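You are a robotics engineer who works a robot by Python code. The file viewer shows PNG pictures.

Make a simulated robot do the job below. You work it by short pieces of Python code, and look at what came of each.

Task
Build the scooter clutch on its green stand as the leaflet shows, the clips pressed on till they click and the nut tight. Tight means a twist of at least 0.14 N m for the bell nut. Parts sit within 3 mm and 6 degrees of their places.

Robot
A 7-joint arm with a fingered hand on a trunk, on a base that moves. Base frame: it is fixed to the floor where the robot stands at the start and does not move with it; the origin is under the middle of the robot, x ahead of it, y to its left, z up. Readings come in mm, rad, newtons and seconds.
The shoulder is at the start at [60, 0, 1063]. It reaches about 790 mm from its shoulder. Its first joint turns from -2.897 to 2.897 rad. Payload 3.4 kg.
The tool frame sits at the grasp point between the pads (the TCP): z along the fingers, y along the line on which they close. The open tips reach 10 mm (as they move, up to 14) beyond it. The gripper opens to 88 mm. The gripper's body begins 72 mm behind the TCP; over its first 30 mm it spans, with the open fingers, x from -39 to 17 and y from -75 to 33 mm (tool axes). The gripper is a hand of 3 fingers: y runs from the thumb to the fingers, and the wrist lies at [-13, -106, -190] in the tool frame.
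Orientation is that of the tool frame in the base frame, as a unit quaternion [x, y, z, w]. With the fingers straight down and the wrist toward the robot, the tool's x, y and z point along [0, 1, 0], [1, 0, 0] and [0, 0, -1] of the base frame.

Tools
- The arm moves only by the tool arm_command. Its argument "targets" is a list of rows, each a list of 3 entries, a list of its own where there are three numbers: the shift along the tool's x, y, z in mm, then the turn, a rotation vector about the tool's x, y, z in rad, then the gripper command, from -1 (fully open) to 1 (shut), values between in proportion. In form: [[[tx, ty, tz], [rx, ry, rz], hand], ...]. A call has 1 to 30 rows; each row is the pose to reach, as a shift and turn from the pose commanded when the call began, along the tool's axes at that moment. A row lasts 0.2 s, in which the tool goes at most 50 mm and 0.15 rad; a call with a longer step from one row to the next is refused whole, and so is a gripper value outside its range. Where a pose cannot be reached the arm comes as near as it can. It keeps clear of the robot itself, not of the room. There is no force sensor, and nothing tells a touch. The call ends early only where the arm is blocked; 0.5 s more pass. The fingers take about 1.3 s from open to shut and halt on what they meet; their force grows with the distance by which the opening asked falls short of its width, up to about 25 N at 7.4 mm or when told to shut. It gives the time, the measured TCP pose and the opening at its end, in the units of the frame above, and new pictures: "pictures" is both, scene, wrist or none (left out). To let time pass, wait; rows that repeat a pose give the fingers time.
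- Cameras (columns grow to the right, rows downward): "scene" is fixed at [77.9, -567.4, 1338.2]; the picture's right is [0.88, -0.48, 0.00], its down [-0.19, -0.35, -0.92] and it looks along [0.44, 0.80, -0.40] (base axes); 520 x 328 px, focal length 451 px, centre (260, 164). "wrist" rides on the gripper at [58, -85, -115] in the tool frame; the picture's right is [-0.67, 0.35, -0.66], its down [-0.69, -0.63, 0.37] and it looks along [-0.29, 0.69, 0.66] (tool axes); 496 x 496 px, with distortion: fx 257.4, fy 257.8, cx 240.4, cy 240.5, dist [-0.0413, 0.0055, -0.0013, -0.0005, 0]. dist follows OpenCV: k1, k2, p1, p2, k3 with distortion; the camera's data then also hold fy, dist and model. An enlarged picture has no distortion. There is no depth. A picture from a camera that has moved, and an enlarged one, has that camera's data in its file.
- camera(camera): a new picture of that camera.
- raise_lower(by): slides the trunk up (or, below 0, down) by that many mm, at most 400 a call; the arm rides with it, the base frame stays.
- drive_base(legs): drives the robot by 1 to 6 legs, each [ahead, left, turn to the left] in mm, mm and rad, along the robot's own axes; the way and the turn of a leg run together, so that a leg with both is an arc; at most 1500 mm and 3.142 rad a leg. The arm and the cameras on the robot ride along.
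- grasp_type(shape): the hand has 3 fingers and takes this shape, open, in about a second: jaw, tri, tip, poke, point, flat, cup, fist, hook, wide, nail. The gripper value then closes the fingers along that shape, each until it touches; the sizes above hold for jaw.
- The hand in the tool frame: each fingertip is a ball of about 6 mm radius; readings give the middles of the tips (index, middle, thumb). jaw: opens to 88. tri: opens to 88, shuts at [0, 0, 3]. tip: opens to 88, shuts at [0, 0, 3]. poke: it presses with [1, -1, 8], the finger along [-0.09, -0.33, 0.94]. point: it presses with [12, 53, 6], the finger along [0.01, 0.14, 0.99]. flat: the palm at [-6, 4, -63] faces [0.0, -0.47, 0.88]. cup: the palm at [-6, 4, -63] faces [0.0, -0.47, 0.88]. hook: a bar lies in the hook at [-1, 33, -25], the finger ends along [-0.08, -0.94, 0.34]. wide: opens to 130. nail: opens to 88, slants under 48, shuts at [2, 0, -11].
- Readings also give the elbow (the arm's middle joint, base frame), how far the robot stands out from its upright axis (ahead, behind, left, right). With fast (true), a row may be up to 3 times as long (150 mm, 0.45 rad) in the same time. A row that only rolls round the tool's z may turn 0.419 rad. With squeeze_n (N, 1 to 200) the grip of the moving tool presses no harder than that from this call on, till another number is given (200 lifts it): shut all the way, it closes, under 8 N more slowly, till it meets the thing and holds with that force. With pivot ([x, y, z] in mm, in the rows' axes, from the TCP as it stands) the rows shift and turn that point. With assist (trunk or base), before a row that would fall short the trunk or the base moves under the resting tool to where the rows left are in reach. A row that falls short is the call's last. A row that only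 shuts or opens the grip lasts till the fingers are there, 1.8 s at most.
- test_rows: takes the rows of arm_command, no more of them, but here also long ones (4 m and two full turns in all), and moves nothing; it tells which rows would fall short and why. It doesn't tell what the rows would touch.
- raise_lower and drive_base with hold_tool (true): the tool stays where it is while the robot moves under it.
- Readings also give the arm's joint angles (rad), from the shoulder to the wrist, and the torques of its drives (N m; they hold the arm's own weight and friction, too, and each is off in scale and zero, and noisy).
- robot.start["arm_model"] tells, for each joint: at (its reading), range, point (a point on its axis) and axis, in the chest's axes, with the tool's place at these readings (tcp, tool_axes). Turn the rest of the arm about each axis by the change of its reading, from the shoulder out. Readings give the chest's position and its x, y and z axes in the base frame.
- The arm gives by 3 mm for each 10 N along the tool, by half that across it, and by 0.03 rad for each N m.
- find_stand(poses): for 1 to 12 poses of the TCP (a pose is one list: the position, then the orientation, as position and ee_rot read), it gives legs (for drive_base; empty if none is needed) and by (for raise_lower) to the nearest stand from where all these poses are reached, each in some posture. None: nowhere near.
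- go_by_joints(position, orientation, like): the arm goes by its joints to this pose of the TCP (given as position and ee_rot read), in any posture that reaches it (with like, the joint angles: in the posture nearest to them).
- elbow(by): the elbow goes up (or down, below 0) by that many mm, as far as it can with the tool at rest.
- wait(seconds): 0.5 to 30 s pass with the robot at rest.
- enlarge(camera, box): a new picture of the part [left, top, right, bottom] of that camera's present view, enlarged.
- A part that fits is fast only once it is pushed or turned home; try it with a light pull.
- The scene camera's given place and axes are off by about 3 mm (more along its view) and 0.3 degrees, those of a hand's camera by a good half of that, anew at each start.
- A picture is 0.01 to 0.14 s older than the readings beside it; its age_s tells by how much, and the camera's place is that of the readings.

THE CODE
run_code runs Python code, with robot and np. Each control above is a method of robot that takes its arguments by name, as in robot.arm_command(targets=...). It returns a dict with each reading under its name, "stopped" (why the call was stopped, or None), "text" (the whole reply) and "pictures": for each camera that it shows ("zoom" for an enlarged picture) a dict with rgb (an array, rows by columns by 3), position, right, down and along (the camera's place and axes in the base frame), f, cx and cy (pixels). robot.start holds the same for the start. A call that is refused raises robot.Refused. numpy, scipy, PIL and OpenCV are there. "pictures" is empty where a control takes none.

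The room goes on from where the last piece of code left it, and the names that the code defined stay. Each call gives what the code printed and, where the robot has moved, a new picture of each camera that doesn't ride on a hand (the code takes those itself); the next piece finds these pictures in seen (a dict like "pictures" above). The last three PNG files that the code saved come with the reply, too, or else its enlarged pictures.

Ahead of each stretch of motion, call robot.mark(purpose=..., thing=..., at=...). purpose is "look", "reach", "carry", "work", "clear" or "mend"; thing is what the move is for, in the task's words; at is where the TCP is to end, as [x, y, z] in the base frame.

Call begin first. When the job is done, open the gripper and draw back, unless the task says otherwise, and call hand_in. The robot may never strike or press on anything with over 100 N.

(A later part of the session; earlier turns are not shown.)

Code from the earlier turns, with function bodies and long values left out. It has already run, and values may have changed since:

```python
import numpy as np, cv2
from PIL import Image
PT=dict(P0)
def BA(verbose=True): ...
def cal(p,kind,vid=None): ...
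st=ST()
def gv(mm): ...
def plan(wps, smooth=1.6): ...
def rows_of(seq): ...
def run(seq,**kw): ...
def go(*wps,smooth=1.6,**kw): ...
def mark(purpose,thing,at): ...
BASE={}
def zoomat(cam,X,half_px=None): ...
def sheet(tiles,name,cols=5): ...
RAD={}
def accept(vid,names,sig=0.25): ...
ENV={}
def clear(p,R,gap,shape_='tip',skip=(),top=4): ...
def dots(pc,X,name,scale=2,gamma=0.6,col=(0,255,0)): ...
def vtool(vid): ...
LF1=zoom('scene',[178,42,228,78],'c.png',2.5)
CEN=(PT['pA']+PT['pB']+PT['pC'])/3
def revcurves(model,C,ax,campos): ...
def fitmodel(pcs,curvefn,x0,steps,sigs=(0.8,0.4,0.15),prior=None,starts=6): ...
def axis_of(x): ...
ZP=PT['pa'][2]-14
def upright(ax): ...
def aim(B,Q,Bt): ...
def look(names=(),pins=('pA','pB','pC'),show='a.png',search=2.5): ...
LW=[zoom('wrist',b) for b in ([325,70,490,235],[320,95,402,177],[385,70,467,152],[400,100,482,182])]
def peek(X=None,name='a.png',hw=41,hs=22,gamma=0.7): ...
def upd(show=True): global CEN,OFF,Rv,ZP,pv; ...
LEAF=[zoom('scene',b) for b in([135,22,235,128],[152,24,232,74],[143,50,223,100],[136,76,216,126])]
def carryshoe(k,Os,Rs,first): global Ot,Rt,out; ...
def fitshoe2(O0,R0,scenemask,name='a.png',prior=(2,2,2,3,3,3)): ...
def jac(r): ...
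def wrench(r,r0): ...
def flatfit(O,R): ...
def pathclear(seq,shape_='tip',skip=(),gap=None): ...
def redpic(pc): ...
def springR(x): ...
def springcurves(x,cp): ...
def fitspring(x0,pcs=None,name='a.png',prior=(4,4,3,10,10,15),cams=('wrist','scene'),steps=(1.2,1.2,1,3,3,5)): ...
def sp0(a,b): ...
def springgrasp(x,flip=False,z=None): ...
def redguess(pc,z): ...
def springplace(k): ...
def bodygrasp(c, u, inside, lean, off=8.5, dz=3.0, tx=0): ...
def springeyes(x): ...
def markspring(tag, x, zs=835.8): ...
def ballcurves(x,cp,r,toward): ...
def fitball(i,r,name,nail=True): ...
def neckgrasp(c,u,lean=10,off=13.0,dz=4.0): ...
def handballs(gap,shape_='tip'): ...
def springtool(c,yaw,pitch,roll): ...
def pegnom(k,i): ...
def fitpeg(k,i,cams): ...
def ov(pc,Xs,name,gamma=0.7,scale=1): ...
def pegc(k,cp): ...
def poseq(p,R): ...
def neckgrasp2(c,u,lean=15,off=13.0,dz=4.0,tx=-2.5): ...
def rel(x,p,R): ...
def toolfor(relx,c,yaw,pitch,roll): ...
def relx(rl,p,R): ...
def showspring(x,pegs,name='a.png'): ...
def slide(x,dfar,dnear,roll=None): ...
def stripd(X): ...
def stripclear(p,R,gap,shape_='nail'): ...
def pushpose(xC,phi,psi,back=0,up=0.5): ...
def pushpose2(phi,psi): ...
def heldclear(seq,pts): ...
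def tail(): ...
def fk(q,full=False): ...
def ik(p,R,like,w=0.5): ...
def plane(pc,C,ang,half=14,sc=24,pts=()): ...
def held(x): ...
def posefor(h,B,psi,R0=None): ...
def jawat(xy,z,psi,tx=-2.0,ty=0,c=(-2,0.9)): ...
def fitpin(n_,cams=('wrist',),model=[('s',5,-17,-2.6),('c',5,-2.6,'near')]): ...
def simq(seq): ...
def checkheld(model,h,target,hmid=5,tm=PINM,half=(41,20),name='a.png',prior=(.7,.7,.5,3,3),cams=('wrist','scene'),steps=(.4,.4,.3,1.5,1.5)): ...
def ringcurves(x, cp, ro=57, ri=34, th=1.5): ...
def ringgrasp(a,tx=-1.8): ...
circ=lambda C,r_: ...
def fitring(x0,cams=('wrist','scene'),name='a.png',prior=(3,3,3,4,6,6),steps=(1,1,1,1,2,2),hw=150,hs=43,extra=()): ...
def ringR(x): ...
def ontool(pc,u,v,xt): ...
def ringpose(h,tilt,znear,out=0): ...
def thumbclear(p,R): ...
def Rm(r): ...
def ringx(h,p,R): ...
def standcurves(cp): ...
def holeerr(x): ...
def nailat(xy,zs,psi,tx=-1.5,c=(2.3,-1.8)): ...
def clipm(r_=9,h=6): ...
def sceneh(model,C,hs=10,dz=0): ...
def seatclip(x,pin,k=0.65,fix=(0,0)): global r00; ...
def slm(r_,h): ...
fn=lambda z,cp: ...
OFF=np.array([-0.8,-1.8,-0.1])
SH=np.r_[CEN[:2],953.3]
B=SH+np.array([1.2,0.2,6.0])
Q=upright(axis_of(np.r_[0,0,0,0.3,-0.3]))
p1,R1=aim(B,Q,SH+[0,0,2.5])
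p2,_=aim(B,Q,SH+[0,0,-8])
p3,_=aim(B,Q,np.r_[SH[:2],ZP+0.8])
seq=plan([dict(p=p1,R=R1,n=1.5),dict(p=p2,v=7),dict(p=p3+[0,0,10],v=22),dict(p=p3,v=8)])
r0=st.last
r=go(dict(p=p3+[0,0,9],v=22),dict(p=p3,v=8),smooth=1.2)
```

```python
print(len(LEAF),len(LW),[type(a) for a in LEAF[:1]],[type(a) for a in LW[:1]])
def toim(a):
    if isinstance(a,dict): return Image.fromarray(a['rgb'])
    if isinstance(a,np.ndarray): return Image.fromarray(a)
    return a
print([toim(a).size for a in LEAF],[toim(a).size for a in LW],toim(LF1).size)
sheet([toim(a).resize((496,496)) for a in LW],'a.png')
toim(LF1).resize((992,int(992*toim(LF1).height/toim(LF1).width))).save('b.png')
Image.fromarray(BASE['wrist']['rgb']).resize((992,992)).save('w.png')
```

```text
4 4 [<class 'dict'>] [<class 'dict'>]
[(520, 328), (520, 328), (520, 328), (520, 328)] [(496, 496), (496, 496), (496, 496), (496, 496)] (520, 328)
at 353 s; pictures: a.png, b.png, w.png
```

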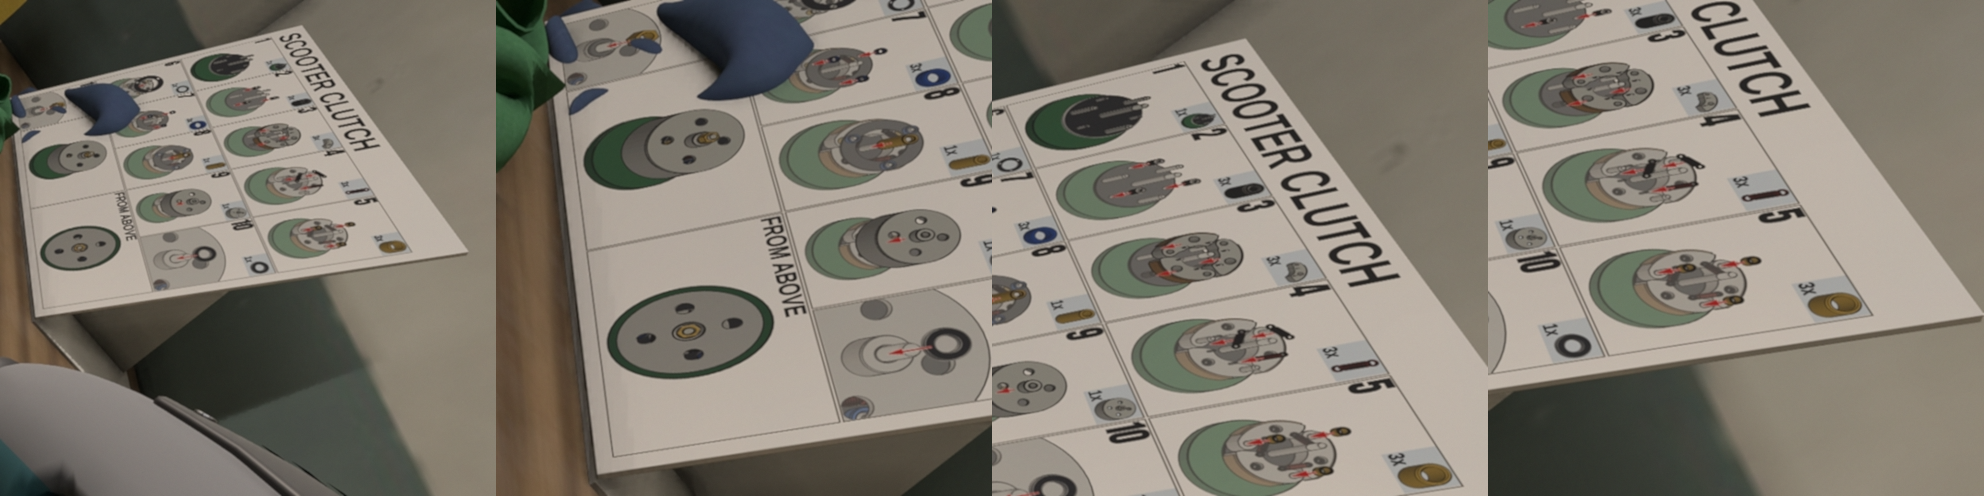

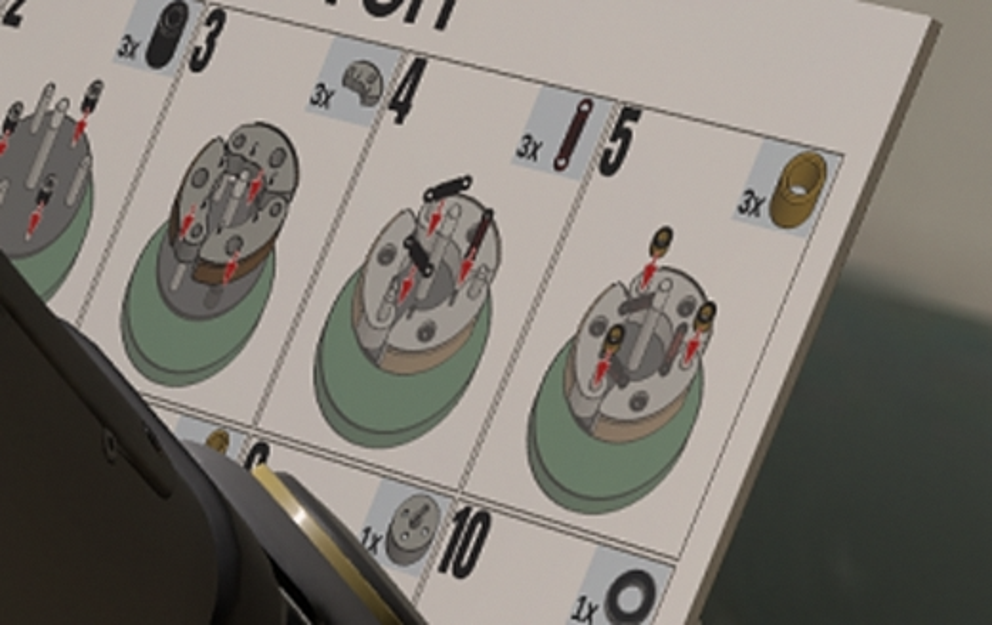

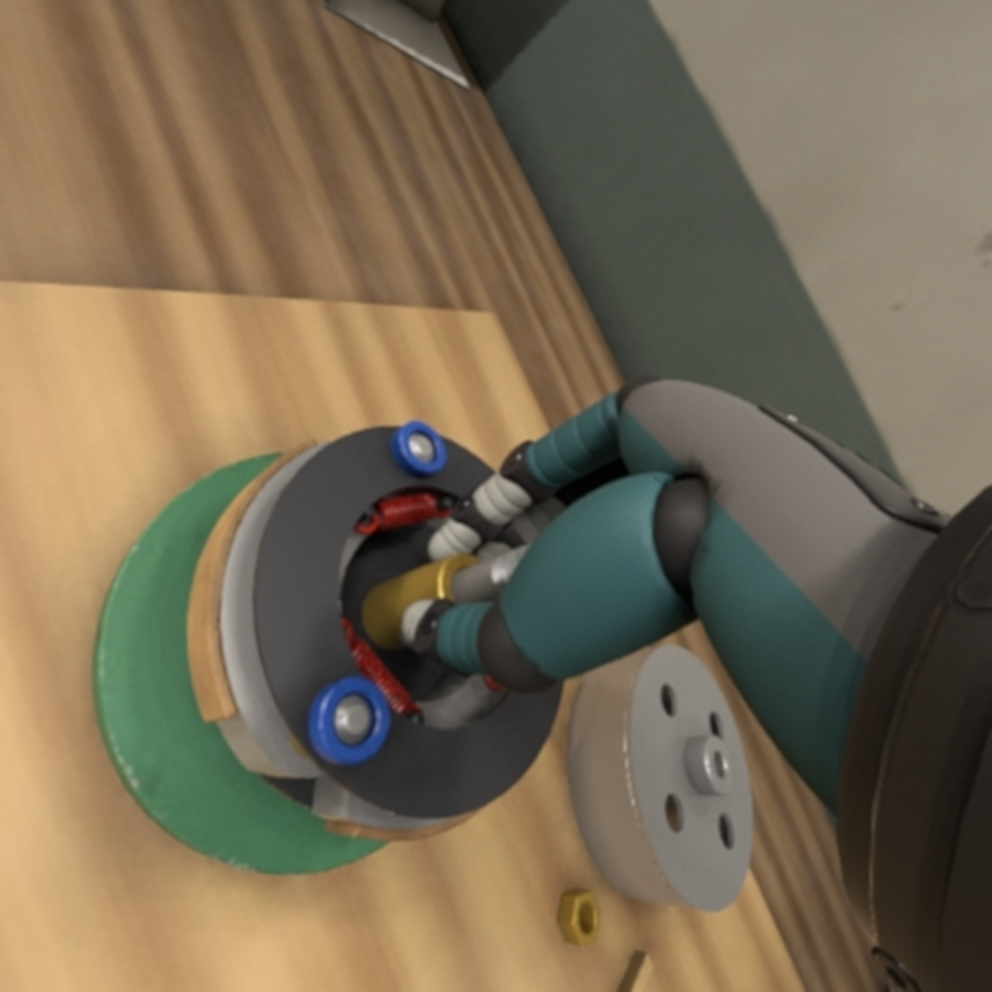

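```python
im=toim(LW[1]).resize((1488,1488),Image.BICUBIC);im.save('a.png')
sheet([toim(a).resize((1040,656),Image.BICUBIC) for a in LEAF[:2]],'b.png')
sheet([toim(a).resize((1040,656),Image.BICUBIC) for a in LEAF[2:]],'c.png')
```

```text
at 353 s; pictures: a.png
```

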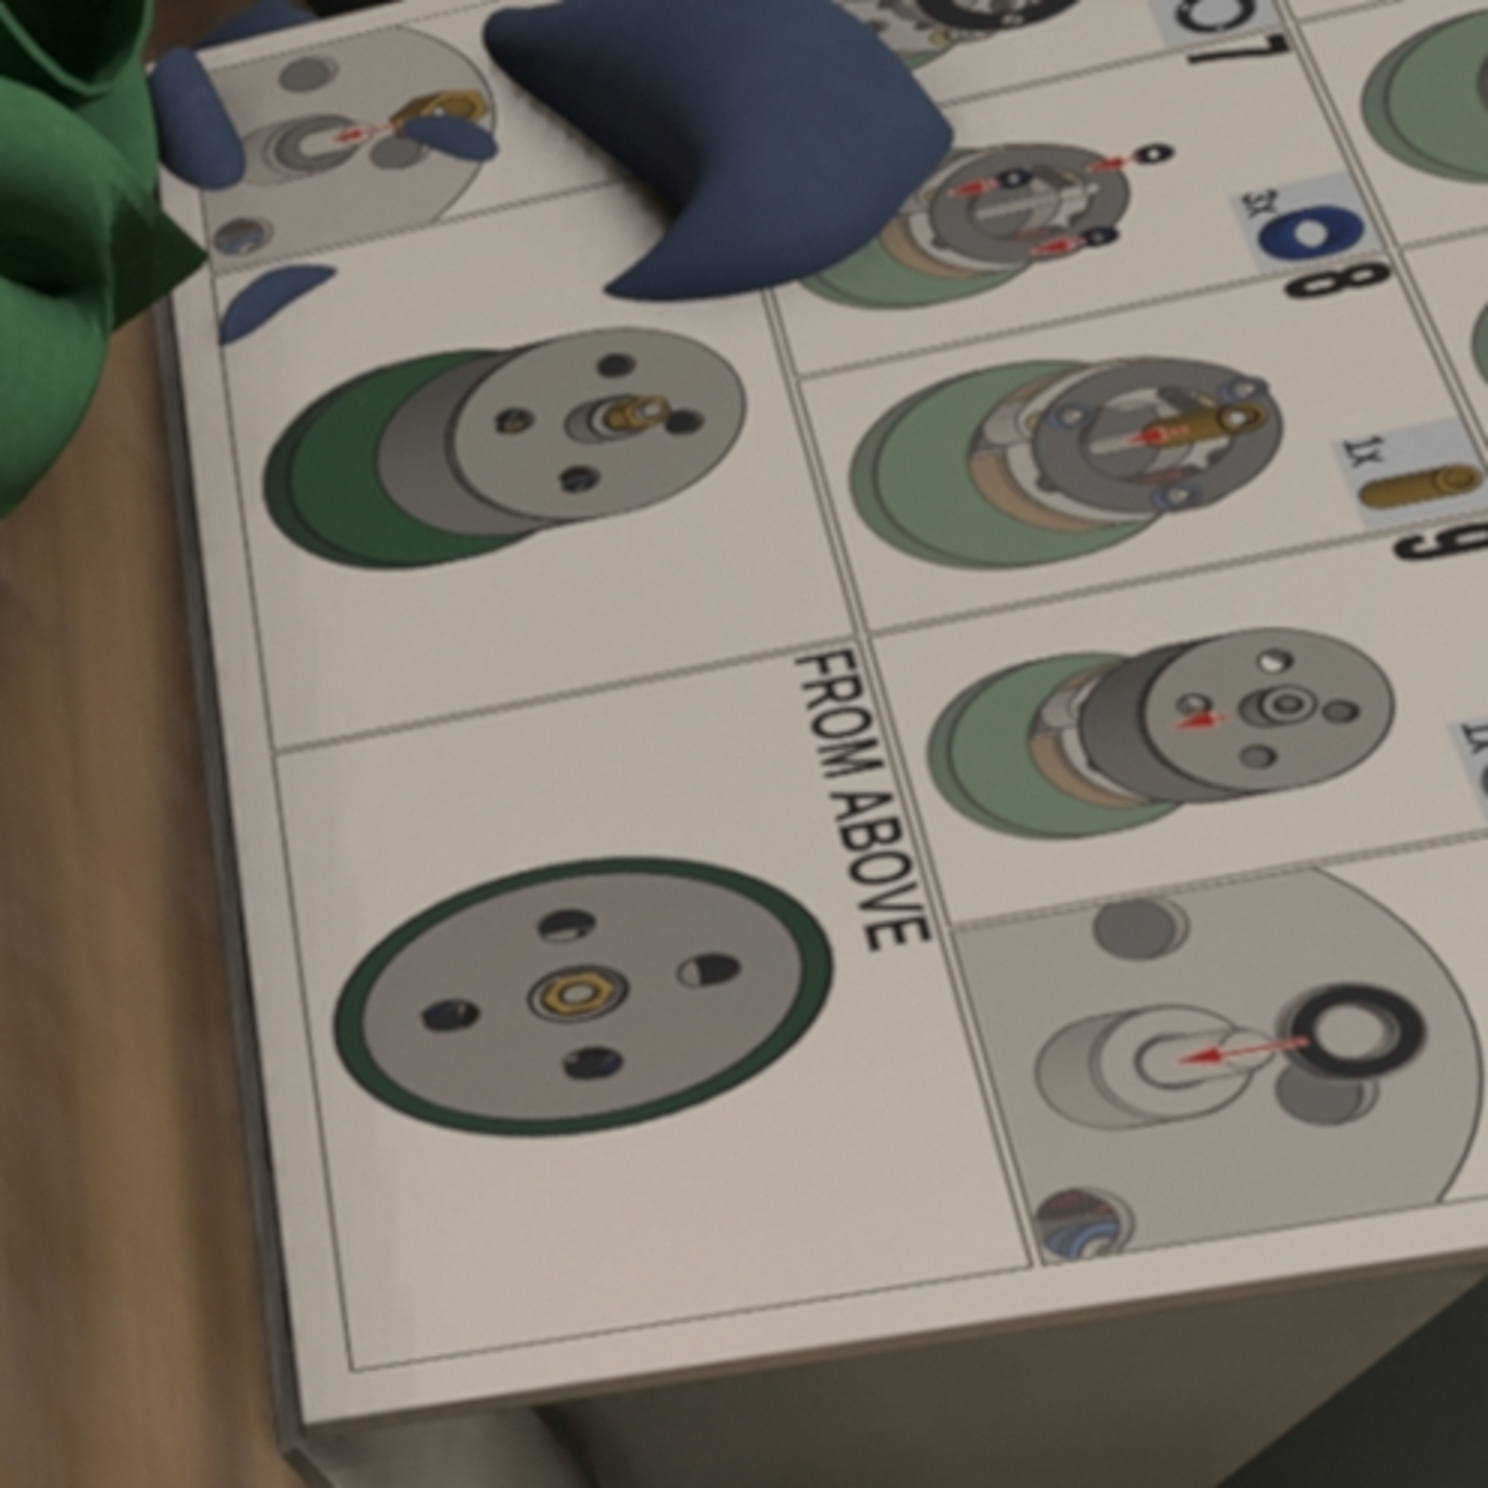

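```python
print(PT['bellhub'],[PT['bellh%d'%i] for i in range(1,5)],RAD.get('bellhub'),RAD.get('bellh1'))
HB=PT['bellhub'];ZBT=np.mean([PT['bellh%d'%i][2] for i in range(1,5)])
pG,RG=jawat(HB,ZBT+8.6,40,tx=-1.0,c=(-2,0))
pHov=pG+[0,0,28]-OFF
p0=st.p.copy()
seq=[(p0,st.R,gv(29))]+plan([dict(p=p0,g=gv(29),n=0.6),dict(p=p0+[0,0,58],v=28),dict(p=p0+[35,-22,66],g=gv(38)),dict(p=pHov+[-25,17,35],R=RG,g=gv(48),v=45),dict(p=pHov,v=25)])
seq=[(p,R,min(g,gv(29))) for p,R,g in seq]
for i,(p,R,g) in enumerate(seq): print(i,np.round(p,1),round(44*(1-g),1),clear(p+OFF,R,44*(1-g),'jaw',skip=('ring',),top=1))
print(robot.test_rows(targets=rows_of(seq))['text'][:200])
```

```text
[659.46 233.98 884.6 ] [array([652.93, 272.67, 872.24]), array([698.18, 240.66, 872.27]), array([620.88, 227.36, 872.24]), array([666.24, 195.41, 872.25])] 6.35 8.7
0 [477.8 365.2 918.4] 29.0 [(5.3, 'thumb', 'shaft')]
1 [477.8 365.2 918.4] 29.0 [(5.3, 'thumb', 'shaft')]
2 [477.8 365.2 918.5] 29.0 [(5.3, 'thumb', 'shaft')]
3 [477.8 365.2 929. ] 29.0 [(5.3, 'thumb', 'shaft')]
4 [477.8 365.2 954.4] 29.0 [(5.3, 'thumb', 'shaft')]
5 [488.4 358.5 975.6] 31.7 [(16.4, 'thumb', 'shaft')]
6 [518.  338.8 980. ] 37.6 [(38.3, 'thumb', 'shaft')]
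7 [552.3 313.9 971.1] 41.3 [(53.9, 'thumb', 'clB')]
8 [586.8 288.2 959.5] 44.2 [(76.3, 'thumb', 'clB')]
9 [619.8 263.8 947.3] 46.8 [(57.1, 'middle', 'hub')]
10 [641.6 248.1 931.4] 48.0 [(37.0, 'middle', 'hub')]
11 [653.6 239.9 914.9] 48.0 [(22.3, 'middle', 'hub')]
12 [657.8 237.  909. ] 48.0 [(17.1, 'thumb', 'hub')]
every row is in reach
fingertips at the last pose, as now bent (base frame): [[661.0, 246.0, 906.0], [672.0, 236.0, 906.0], [645.0, 226.0, 907.0]]
at 353 s; pictures: scene
```

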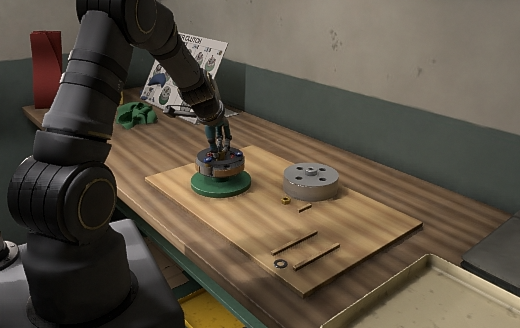

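```python
mark('clear','brass sleeve',p0+[0,0,58])
seq=[(p0,st.R,gv(33))]+plan([dict(p=p0+[0,0,58],v=28,g=gv(33)),dict(p=p0+[35,-22,66],g=gv(38)),dict(p=pHov+[-25,17,35],R=RG,g=gv(48),v=45),dict(p=pHov,v=25)])
seq=[(p,R,min(g,gv(33))) for p,R,g in seq]
mark('reach','bell',pHov)
r=run(seq)
ENV['sleeve']=(CEN[:2],11,921.6)
look(names=['bellhub','bellh1','bellh2','bellh3','bellh4'],pins=(),show='b.png')
Image.fromarray(BASE['wrist']['rgb']).resize((992,992)).save('w.png')
zz,im=sceneh([('c',10.82,-0.7,'far'),('s',10.82,-12,-0.7),('c',10.82,-0.7,'near')],np.r_[CEN[:2],921.5],hs=22,dz=0);im.save('a.png');print(zz)
```

```text
t 356.8 pos [658.2, 236.7, 908.3] err [ 0.36 -0.34 -0.68] rot err mrad [-3.75  1.03  3.5 ] gap 46.4 stopped None
  tips [[4.8, 28.8, 2.5], [-10.0, 28.7, 4.7], [-1.2, -30.3, 2.4]] q [-0.01, 0.876, 0.496, 1.253, -0.202, 0.468, -0.325] tq [0.62, -13.47, 2.42, -4.66, 0.09, -0.47, 0.02]
W92 {'bellhub': [-0.5, -0.2], 'bellh1': [-0.5, -0.4], 'bellh2': [-0.6, -0.2], 'bellh3': [-0.2, -0.2], 'bellh4': [-0.5, -0.2]}
[  0.   921.53   0.35]
at 357 s; pictures: scene, b.png, w.png, a.png
```

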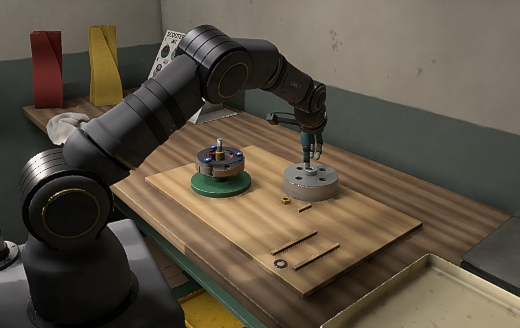

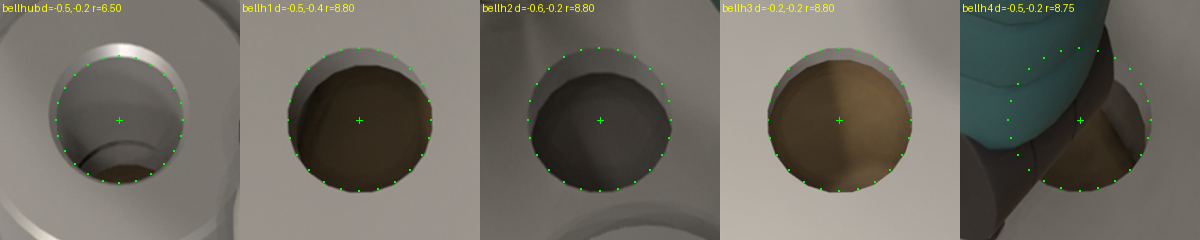

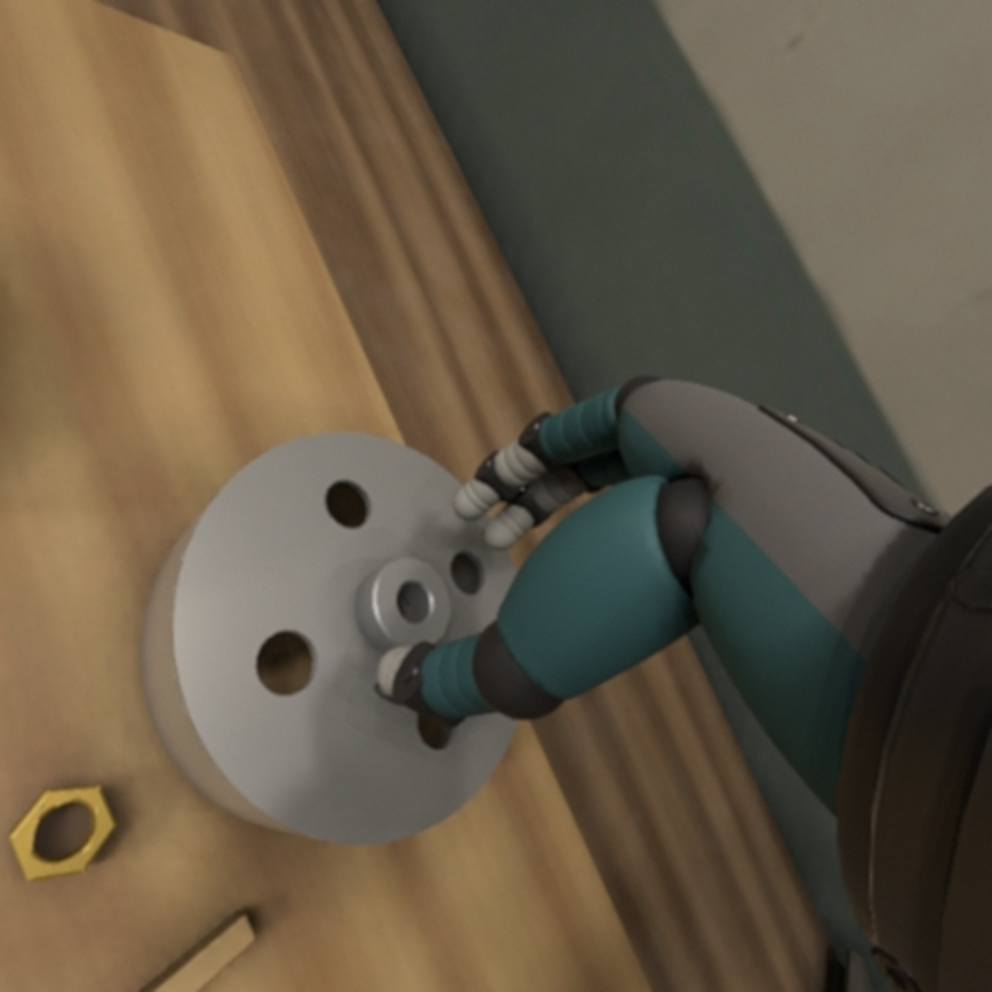

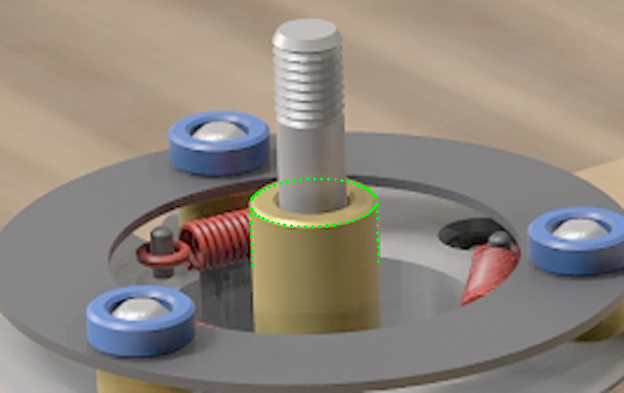

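```python
accept(st.vid,['bellh1','bellh2','bellh3'],0.2);BA(False);upd()
HC=np.mean([PT['bellh%d'%i] for i in range(1,5)],0);print(HC,PT['bellhub'])
def bellmodel(d):
    rh,hh,Ro,H=d
    return [('c',rh-0.1,hh-0.8,'far'),('c',rh,0,'near'),('s',rh,0,hh-0.8),('c',7.3,hh,'all'),('c',Ro,0,'far'),('c',Ro,0,'near'),('c',Ro,-H,'near'),('s',Ro,-H,0)]
pw=cal(zoomat('wrist',HC,110),'wrist',st.vid);pw2=cal(zoomat('wrist',HC+[0,0,6],42),'wrist',st.vid);ps=cal(zoomat('scene',HC-[0,0,12],43),'scene')
fn=lambda x,cp:revcurves([m for m in bellmodel([x[2],x[3],66,41]) if m[1]<20],HC+[x[0],x[1],0],[0,0,1],cp)
x,s=fitmodel([pw2,ps],fn,[0,0,14.3,13],[.4,.4,.4,.5]);print(x,s)
fn2=lambda z,cp:revcurves([m for m in bellmodel([x[2],x[3],z[2],z[3]]) if m[1]>20],HC+[z[0],z[1],0],[0,0,1],cp)
z,s=fitmodel([pw,ps],fn2,[0,0,66,41],[.4,.4,.8,.5]);print(z,s)
ims=[ov(pc,[(np.r_[fn(x,np.array(pc['position']))[0],fn2(z,np.array(pc['position']))[0]],(0,255,0))],None,scale=sc) for pc,sc in((pw,1.3),(pw2,1.3),(ps,1.96))]
sheet(ims[:2],'a.png');ims[2].save('b.png')
NUTW=[(cal(zoomat('wrist',PT['nut'],42),'wrist',st.vid),st.vid)]
dots(NUTW[0][0],[],'c.png',scale=1.5)
```

```text
OFF [ 0.2  -0.65 -0.19] rot [-6.13  1.25  3.27] CEN [477.88 359.37 917.85]
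[659.55 234.01 872.25] [659.45 233.97 884.6 ]
[ 0.38  0.15 14.77 12.8 ] 0.23782701246007237
[-0.06 -0.01 66.08 40.64] 0.24398680047284887
at 357 s; pictures: a.png, b.png, c.png
```

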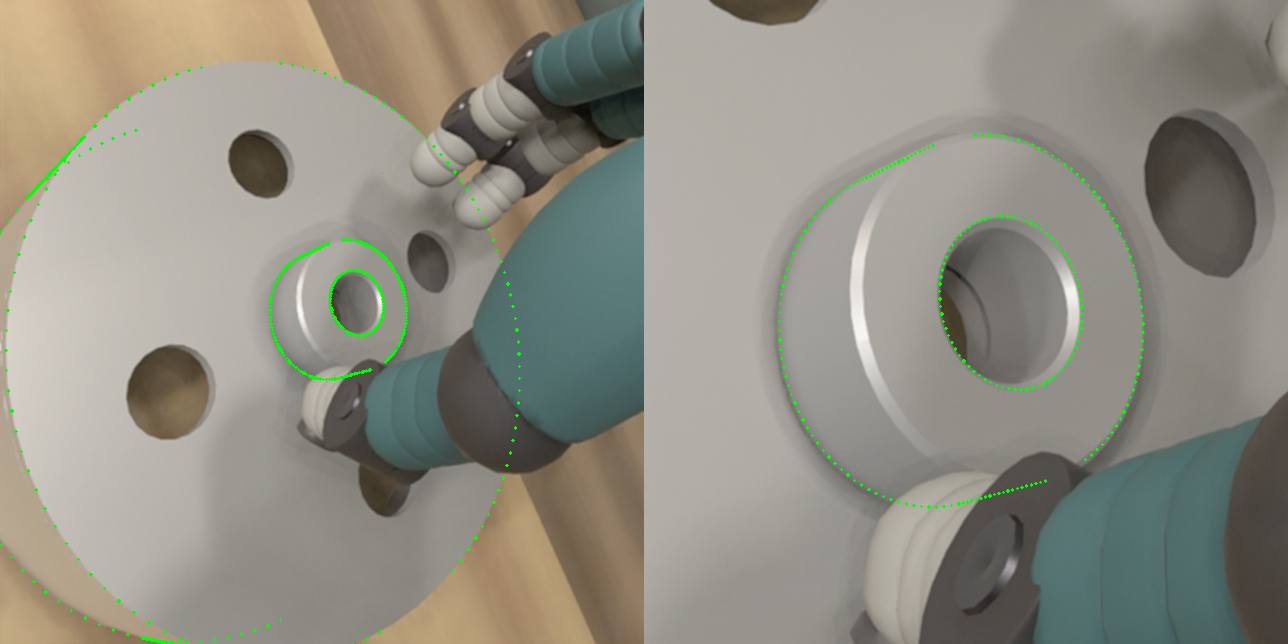

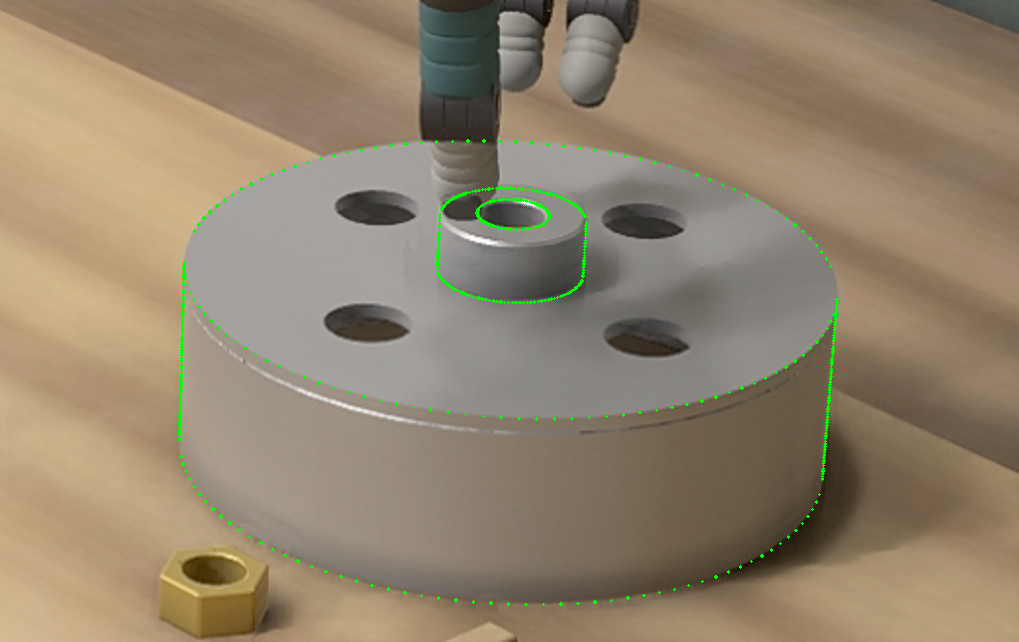

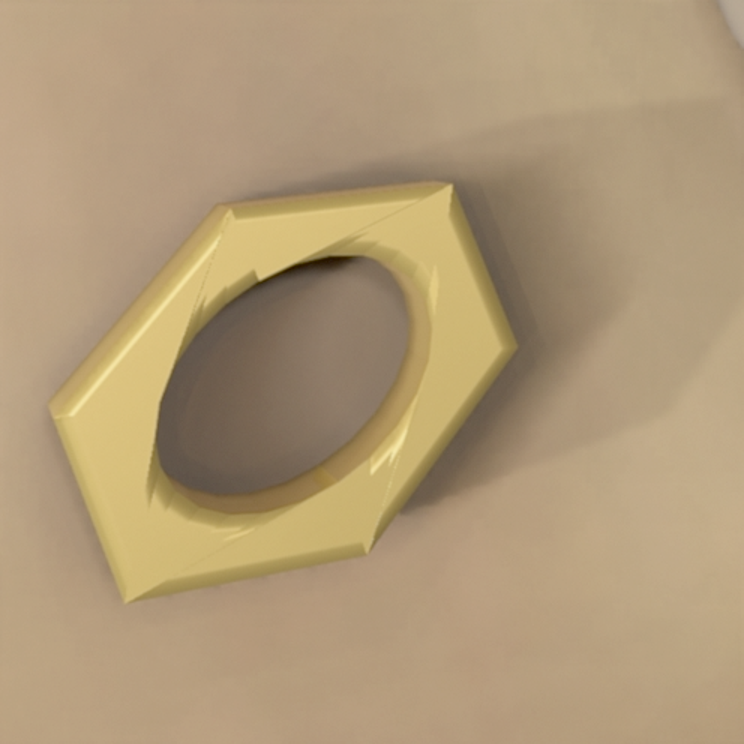

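```python
BELL=bellmodel([14.75,12.8,66.05,40.7])
pG,RG=jawat(HC,ZBT+11.6,40,tx=-1.0,c=(-2.2,-1.0))
pGc=pG-OFF
mark('reach','bell',pG)
seq=plan([dict(p=pGc+[0,0,7],R=RG,g=gv(44),v=16),dict(p=pGc,g=gv(40),v=7)],smooth=1.2)
seq+= [(pGc,RG,1.0)]*3
r=run(seq,squeeze_n=22)
rG=r
look(names=['bellh1','bellh2','bellh3','bellh4'],pins=(),show='b.png')
peek(HC+[0,0,10],hw=55,hs=22)
```

```text
t 359.4 pos [657.9, 237.5, 883.9] err [-0.76  0.54 -0.15] rot err mrad [-6.42  0.04  5.29] gap 21.2 stopped None
  tips [[4.4, 13.8, 2.8], [-10.1, 17.4, 2.8], [-0.6, -17.9, 2.6]] q [-0.016, 0.922, 0.483, 1.262, -0.211, 0.417, -0.333] tq [0.94, -13.73, 2.58, -5.88, 0.05, -0.69, 0.06]
W93 {'bellh1': [-1.0, -0.1], 'bellh2': [-2.8, 1.3], 'bellh3': [-0.8, 0.3], 'bellh4': [-1.3, 0.4]}
at 359 s; pictures: scene, b.png, a.png
```

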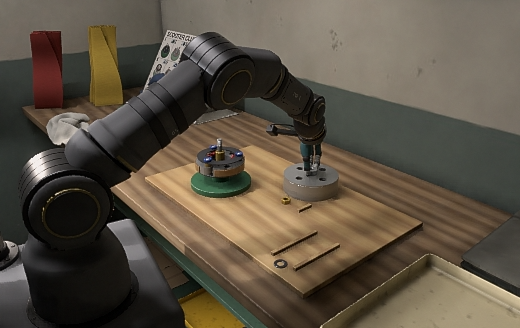

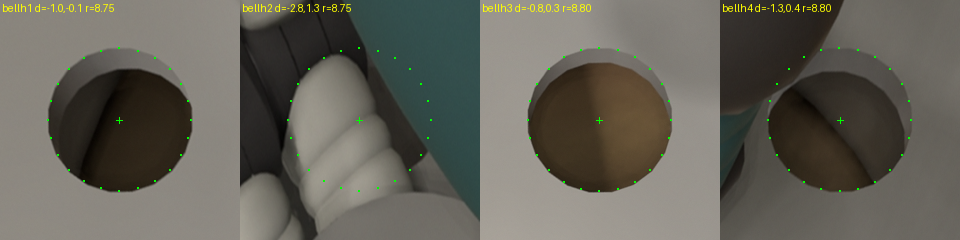

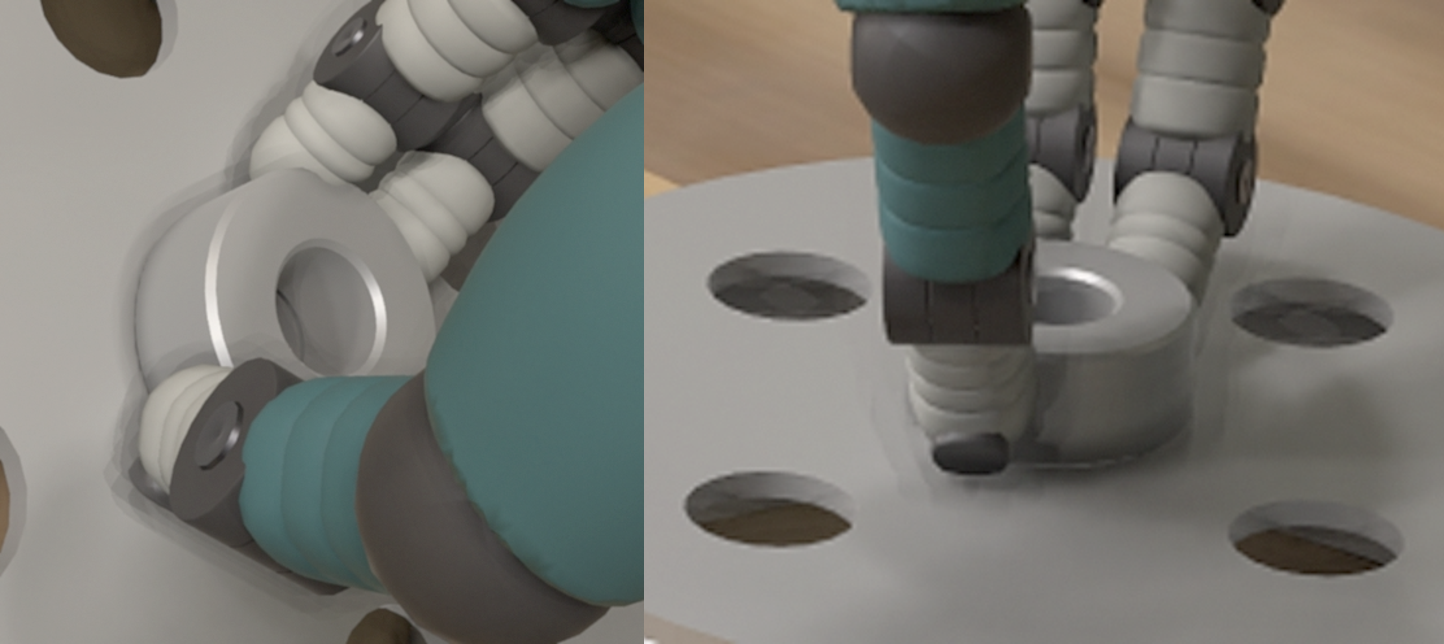

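```python
pvG,RvG=vtool(st.vid)
def bellcurves(x,cp,yaw0):
    ax=axis_of(x);Q=upright(ax).T;Ps,Ts=revcurves(BELL,x[:3],ax,cp);Ps=[Ps];Ts=[Ts]
    t=np.linspace(0,2*np.pi,40,endpoint=False)
    for k in range(4):
        a=np.radians(yaw0+x[5]+90*k);c=39.3*np.array([np.cos(a),np.sin(a),0])
        Ps.append(x[:3]+(c+8.8*np.c_[np.cos(t),np.sin(t),0*t])@Q.T);Ts.append(np.c_[-np.sin(t),np.cos(t),0*t]@Q.T)
    return np.concatenate(Ps),np.concatenate(Ts)
def fitbell(C0,t0=(0,0),yaw0=9.8,vid=None,name='a.png',cams=('wrist','scene'),extra=None):
    pcs=[cal(zoomat('wrist',C0,130),'wrist',vid) if c=='wrist' else cal(zoomat('scene',np.array(C0)-[0,0,22],50),'scene') for c in cams]
    fn=lambda x,cp:bellcurves(x,cp,yaw0)
    x,s=fitmodel(pcs,fn,list(C0)+list(t0)+[0],[.7,.7,.7,.8,.8,1.],sigs=(1.5,.7,.35))
    ims=[ov(pc,[(fn(x,np.array(pc['position']))[0],(0,255,0))]+([(extra(np.array(pc['position'])),(255,0,255))] if extra else []),None,scale=1.32 if c=='wrist' else 2) for pc,c in zip(pcs,cams)]
    im=Image.new('RGB',(sum(i.width for i in ims),656));o=0
    for i in ims: im.paste(i,(o,0));o+=i.width
    im.save(name);print('bell',x[:3],'tilt',x[3:5],'yaw',yaw0+x[5],'%.2f'%s);return x
xG=fitbell(HC,vid=st.vid,cams=('wrist',),name='b.png')
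print('in tool',RvG.T@(xG[:3]-pvG))
mark('carry','bell',pG+[0,0,20])
r=go(dict(p=pGc+[0,0,5],v=5),dict(p=pGc+[0,0,20],v=12),smooth=1.2)
print(wrench(r,rG))
look(pins=(),show=None);pv,Rv=vtool(st.vid)
x=fitbell(xG[:3]+[0,0,19],vid=st.vid,cams=('wrist',),name='c.png');print('in tool',Rv.T@(x[:3]-pv),Rv.T@axis_of(x))
xs=fitbell(HC+[0,0,19],cams=('scene',),name='a.png')
```

```text
bell [658.97 234.24 871.77] tilt [ 0.02 -0.02] yaw 9.629359278271881 0.26
in tool [-3.04 -0.24 11.05]
t 361.2 pos [657.9, 235.1, 903.1] err [-0.76 -1.86 -0.95] rot err mrad [-3.75  1.03  3.5 ] gap 18.6 stopped None
  tips [[3.8, 13.0, 1.6], [-10.3, 16.5, 3.4], [1.1, -16.2, 1.4]] q [-0.01, 0.883, 0.492, 1.257, -0.201, 0.459, -0.33] tq [0.16, -16.91, 3.74, -7.1, 0.24, -1.07, 0.09]
[ 4.22  0.2  -5.67  0.22 -4.14  0.23]
W94 {}
bell [664.46 231.93 887.91] tilt [ 4.57 -6.03] yaw 5.131846649079016 0.18
in tool [-5.75 -0.12 17.05] [-0.13  0.01 -1.  ]
bell [663.07 231.91 888.19] tilt [ 3.95 -5.34] yaw 5.604577844291654 0.28
at 361 s; pictures: scene, b.png, c.png, a.png
```

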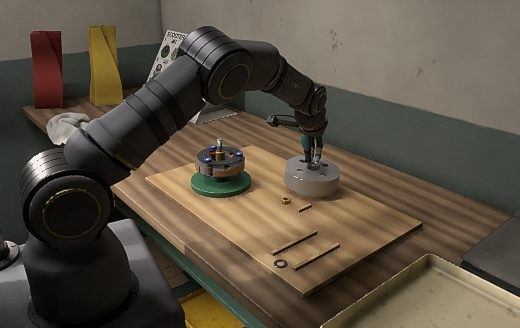

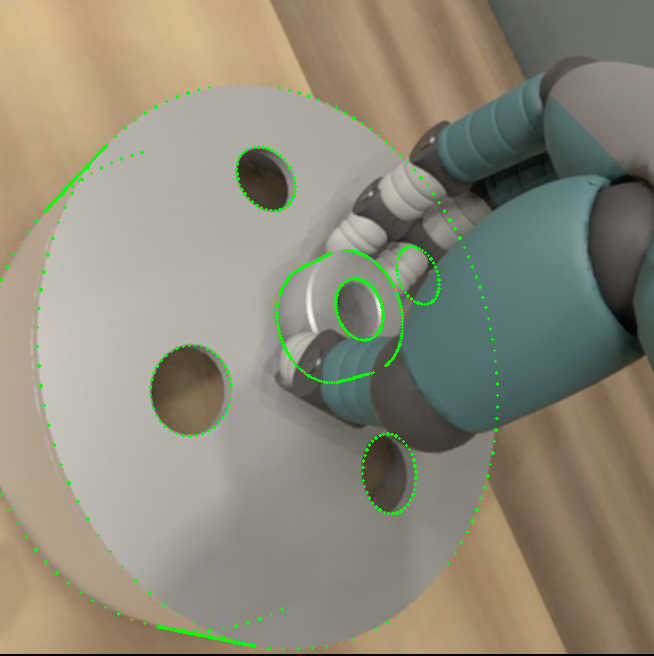

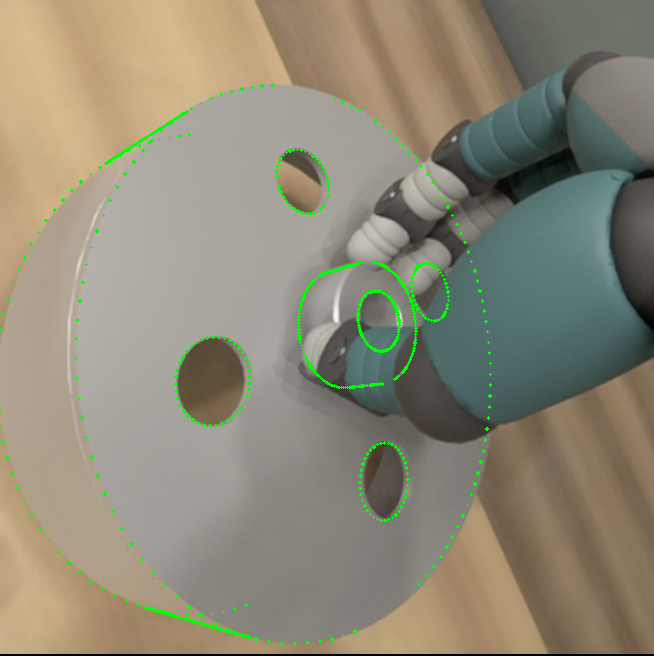

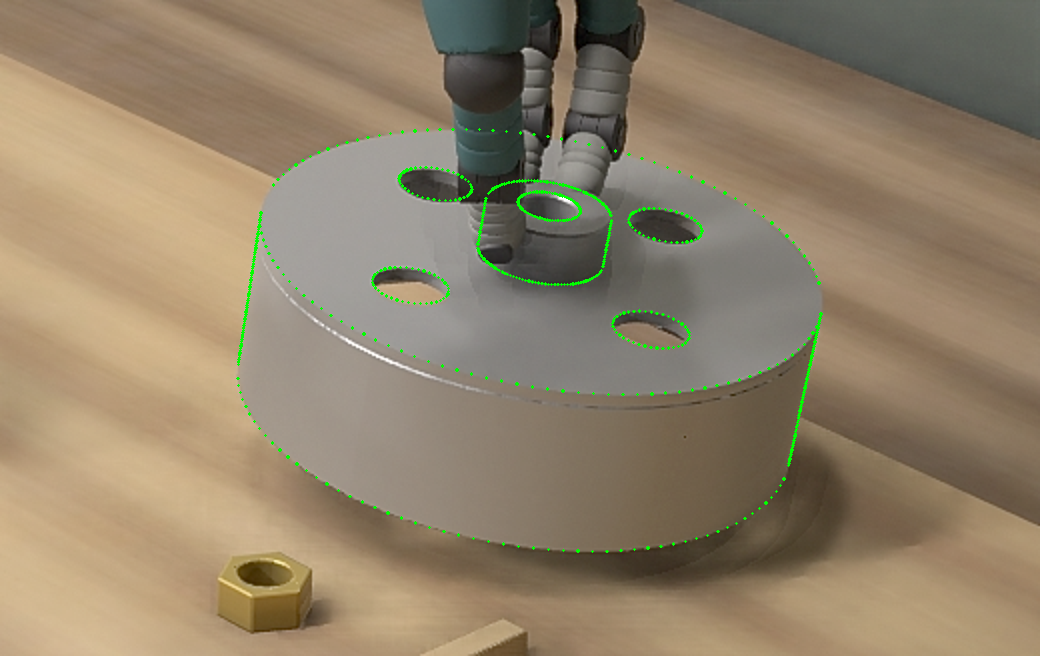

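```python
mark('mend','bell',pG)
pd=pGc+[0,0,3.5]
seq=plan([dict(p=pd+[0,0,6],v=7),dict(p=pd,v=4)],smooth=1.0)+[(pd,st.R,gv(40))]
r=run(seq)
look(pins=(),show=None);pv,Rv=vtool(st.vid)
x=fitbell(HC+[2,-1,0],yaw0=7,vid=st.vid,cams=('wrist',),name='c.png');print('in tool',Rv.T@(x[:3]-pv),Rv.T@axis_of(x))
xs=fitbell(HC+[2,-1,0],yaw0=7,cams=('scene',),name='a.png')
```

```text
t 363.4 pos [657.2, 235.3, 888.0] err [-1.46 -1.66  0.45] rot err mrad [-6.39  0.08  1.66] gap 40.0 stopped None
  tips [[4.9, 25.2, 3.2], [-8.6, 25.9, 3.3], [0.4, -27.3, 2.0]] q [-0.014, 0.909, 0.483, 1.267, -0.206, 0.422, -0.332] tq [0.09, -12.86, 2.61, -4.61, 0.1, -0.39, 0.07]
W95 {}
bell [662.98 230.18 872.03] tilt [-0.28  0.01] yaw 7.284457800616722 0.26
in tool [-7.25  0.22 15.31] [-0.    0.01 -1.  ]
bell [662.79 229.89 872.76] tilt [-0.04 -0.33] yaw 7.306502450480758 0.30
at 363 s; pictures: scene, c.png, a.png
```

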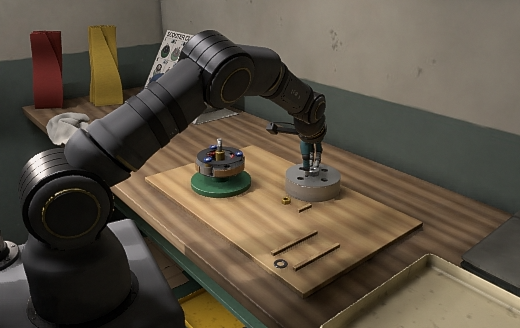

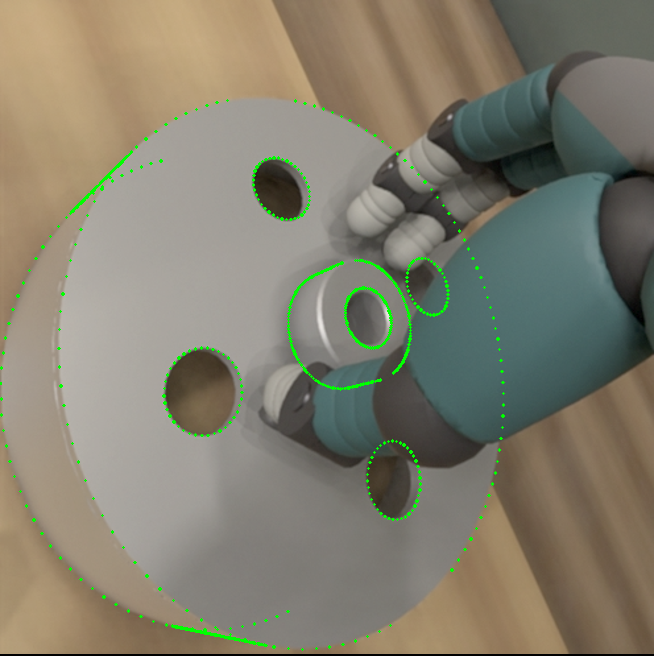

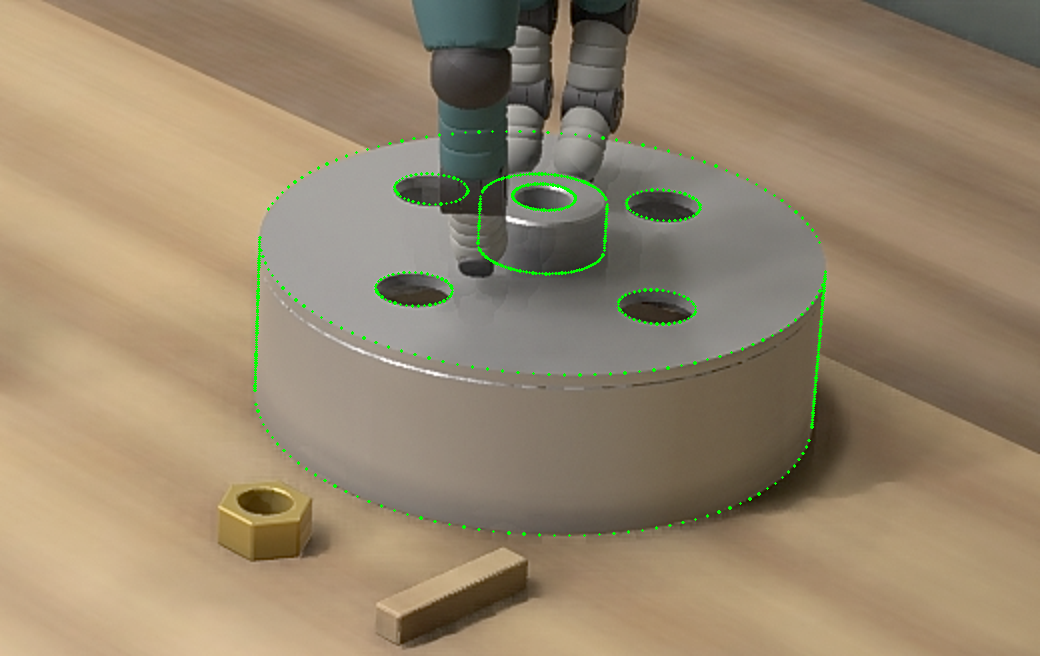

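```python
HC=np.array([662.9,230.1,ZBT]);YB=7.3
hin=Rv.T@(x[:3]-pv)
d=Rv@(hin-np.array([0.4,0.0,10.3]));print(d)
pG2=st.p+d
mark('mend','bell',pG2+OFF)
seq=plan([dict(p=pG2+[0,0,2.5],n=1.3),dict(p=pG2,n=1)],smooth=1.0)+[(pG2,st.R,1.0)]*4
r=run(seq,squeeze_n=25);rG=r
def bellintool(h0,t0=(0,0),name='c.png'):
    global pv,Rv
    look(pins=(),show=None);pv,Rv=vtool(st.vid)
    x=fitbell(pv+Rv@np.array(h0),t0=t0,yaw0=YB,vid=st.vid,cams=('wrist',),name=name);print('in tool',Rv.T@(x[:3]-pv),Rv.T@axis_of(x));return x
x=bellintool([0.4,0,10.3])
peek(HC+[0,0,10],hw=55,hs=22)
```

```text
[ 5.18 -5.68 -4.97]
t 366.4 pos [662.5, 230.5, 882.7] err [-1.33 -0.79  0.12] rot err mrad [-4.59 -0.78  3.48] gap 20.2 stopped None
  tips [[4.7, 16.8, 3.4], [-10.0, 15.8, 2.9], [-0.1, -16.5, 2.3]] q [-0.002, 0.934, 0.492, 1.243, -0.208, 0.428, -0.354] tq [0.7, -13.12, 1.4, -4.64, -0.1, -0.39, 0.05]
W96 {}
bell [663.06 229.83 872.88] tilt [-0.12  0.09] yaw 7.390843793226649 0.27
in tool [-0.53 -0.27 10.56] [-0.    0.01 -1.  ]
at 366 s; pictures: scene, c.png, a.png
```

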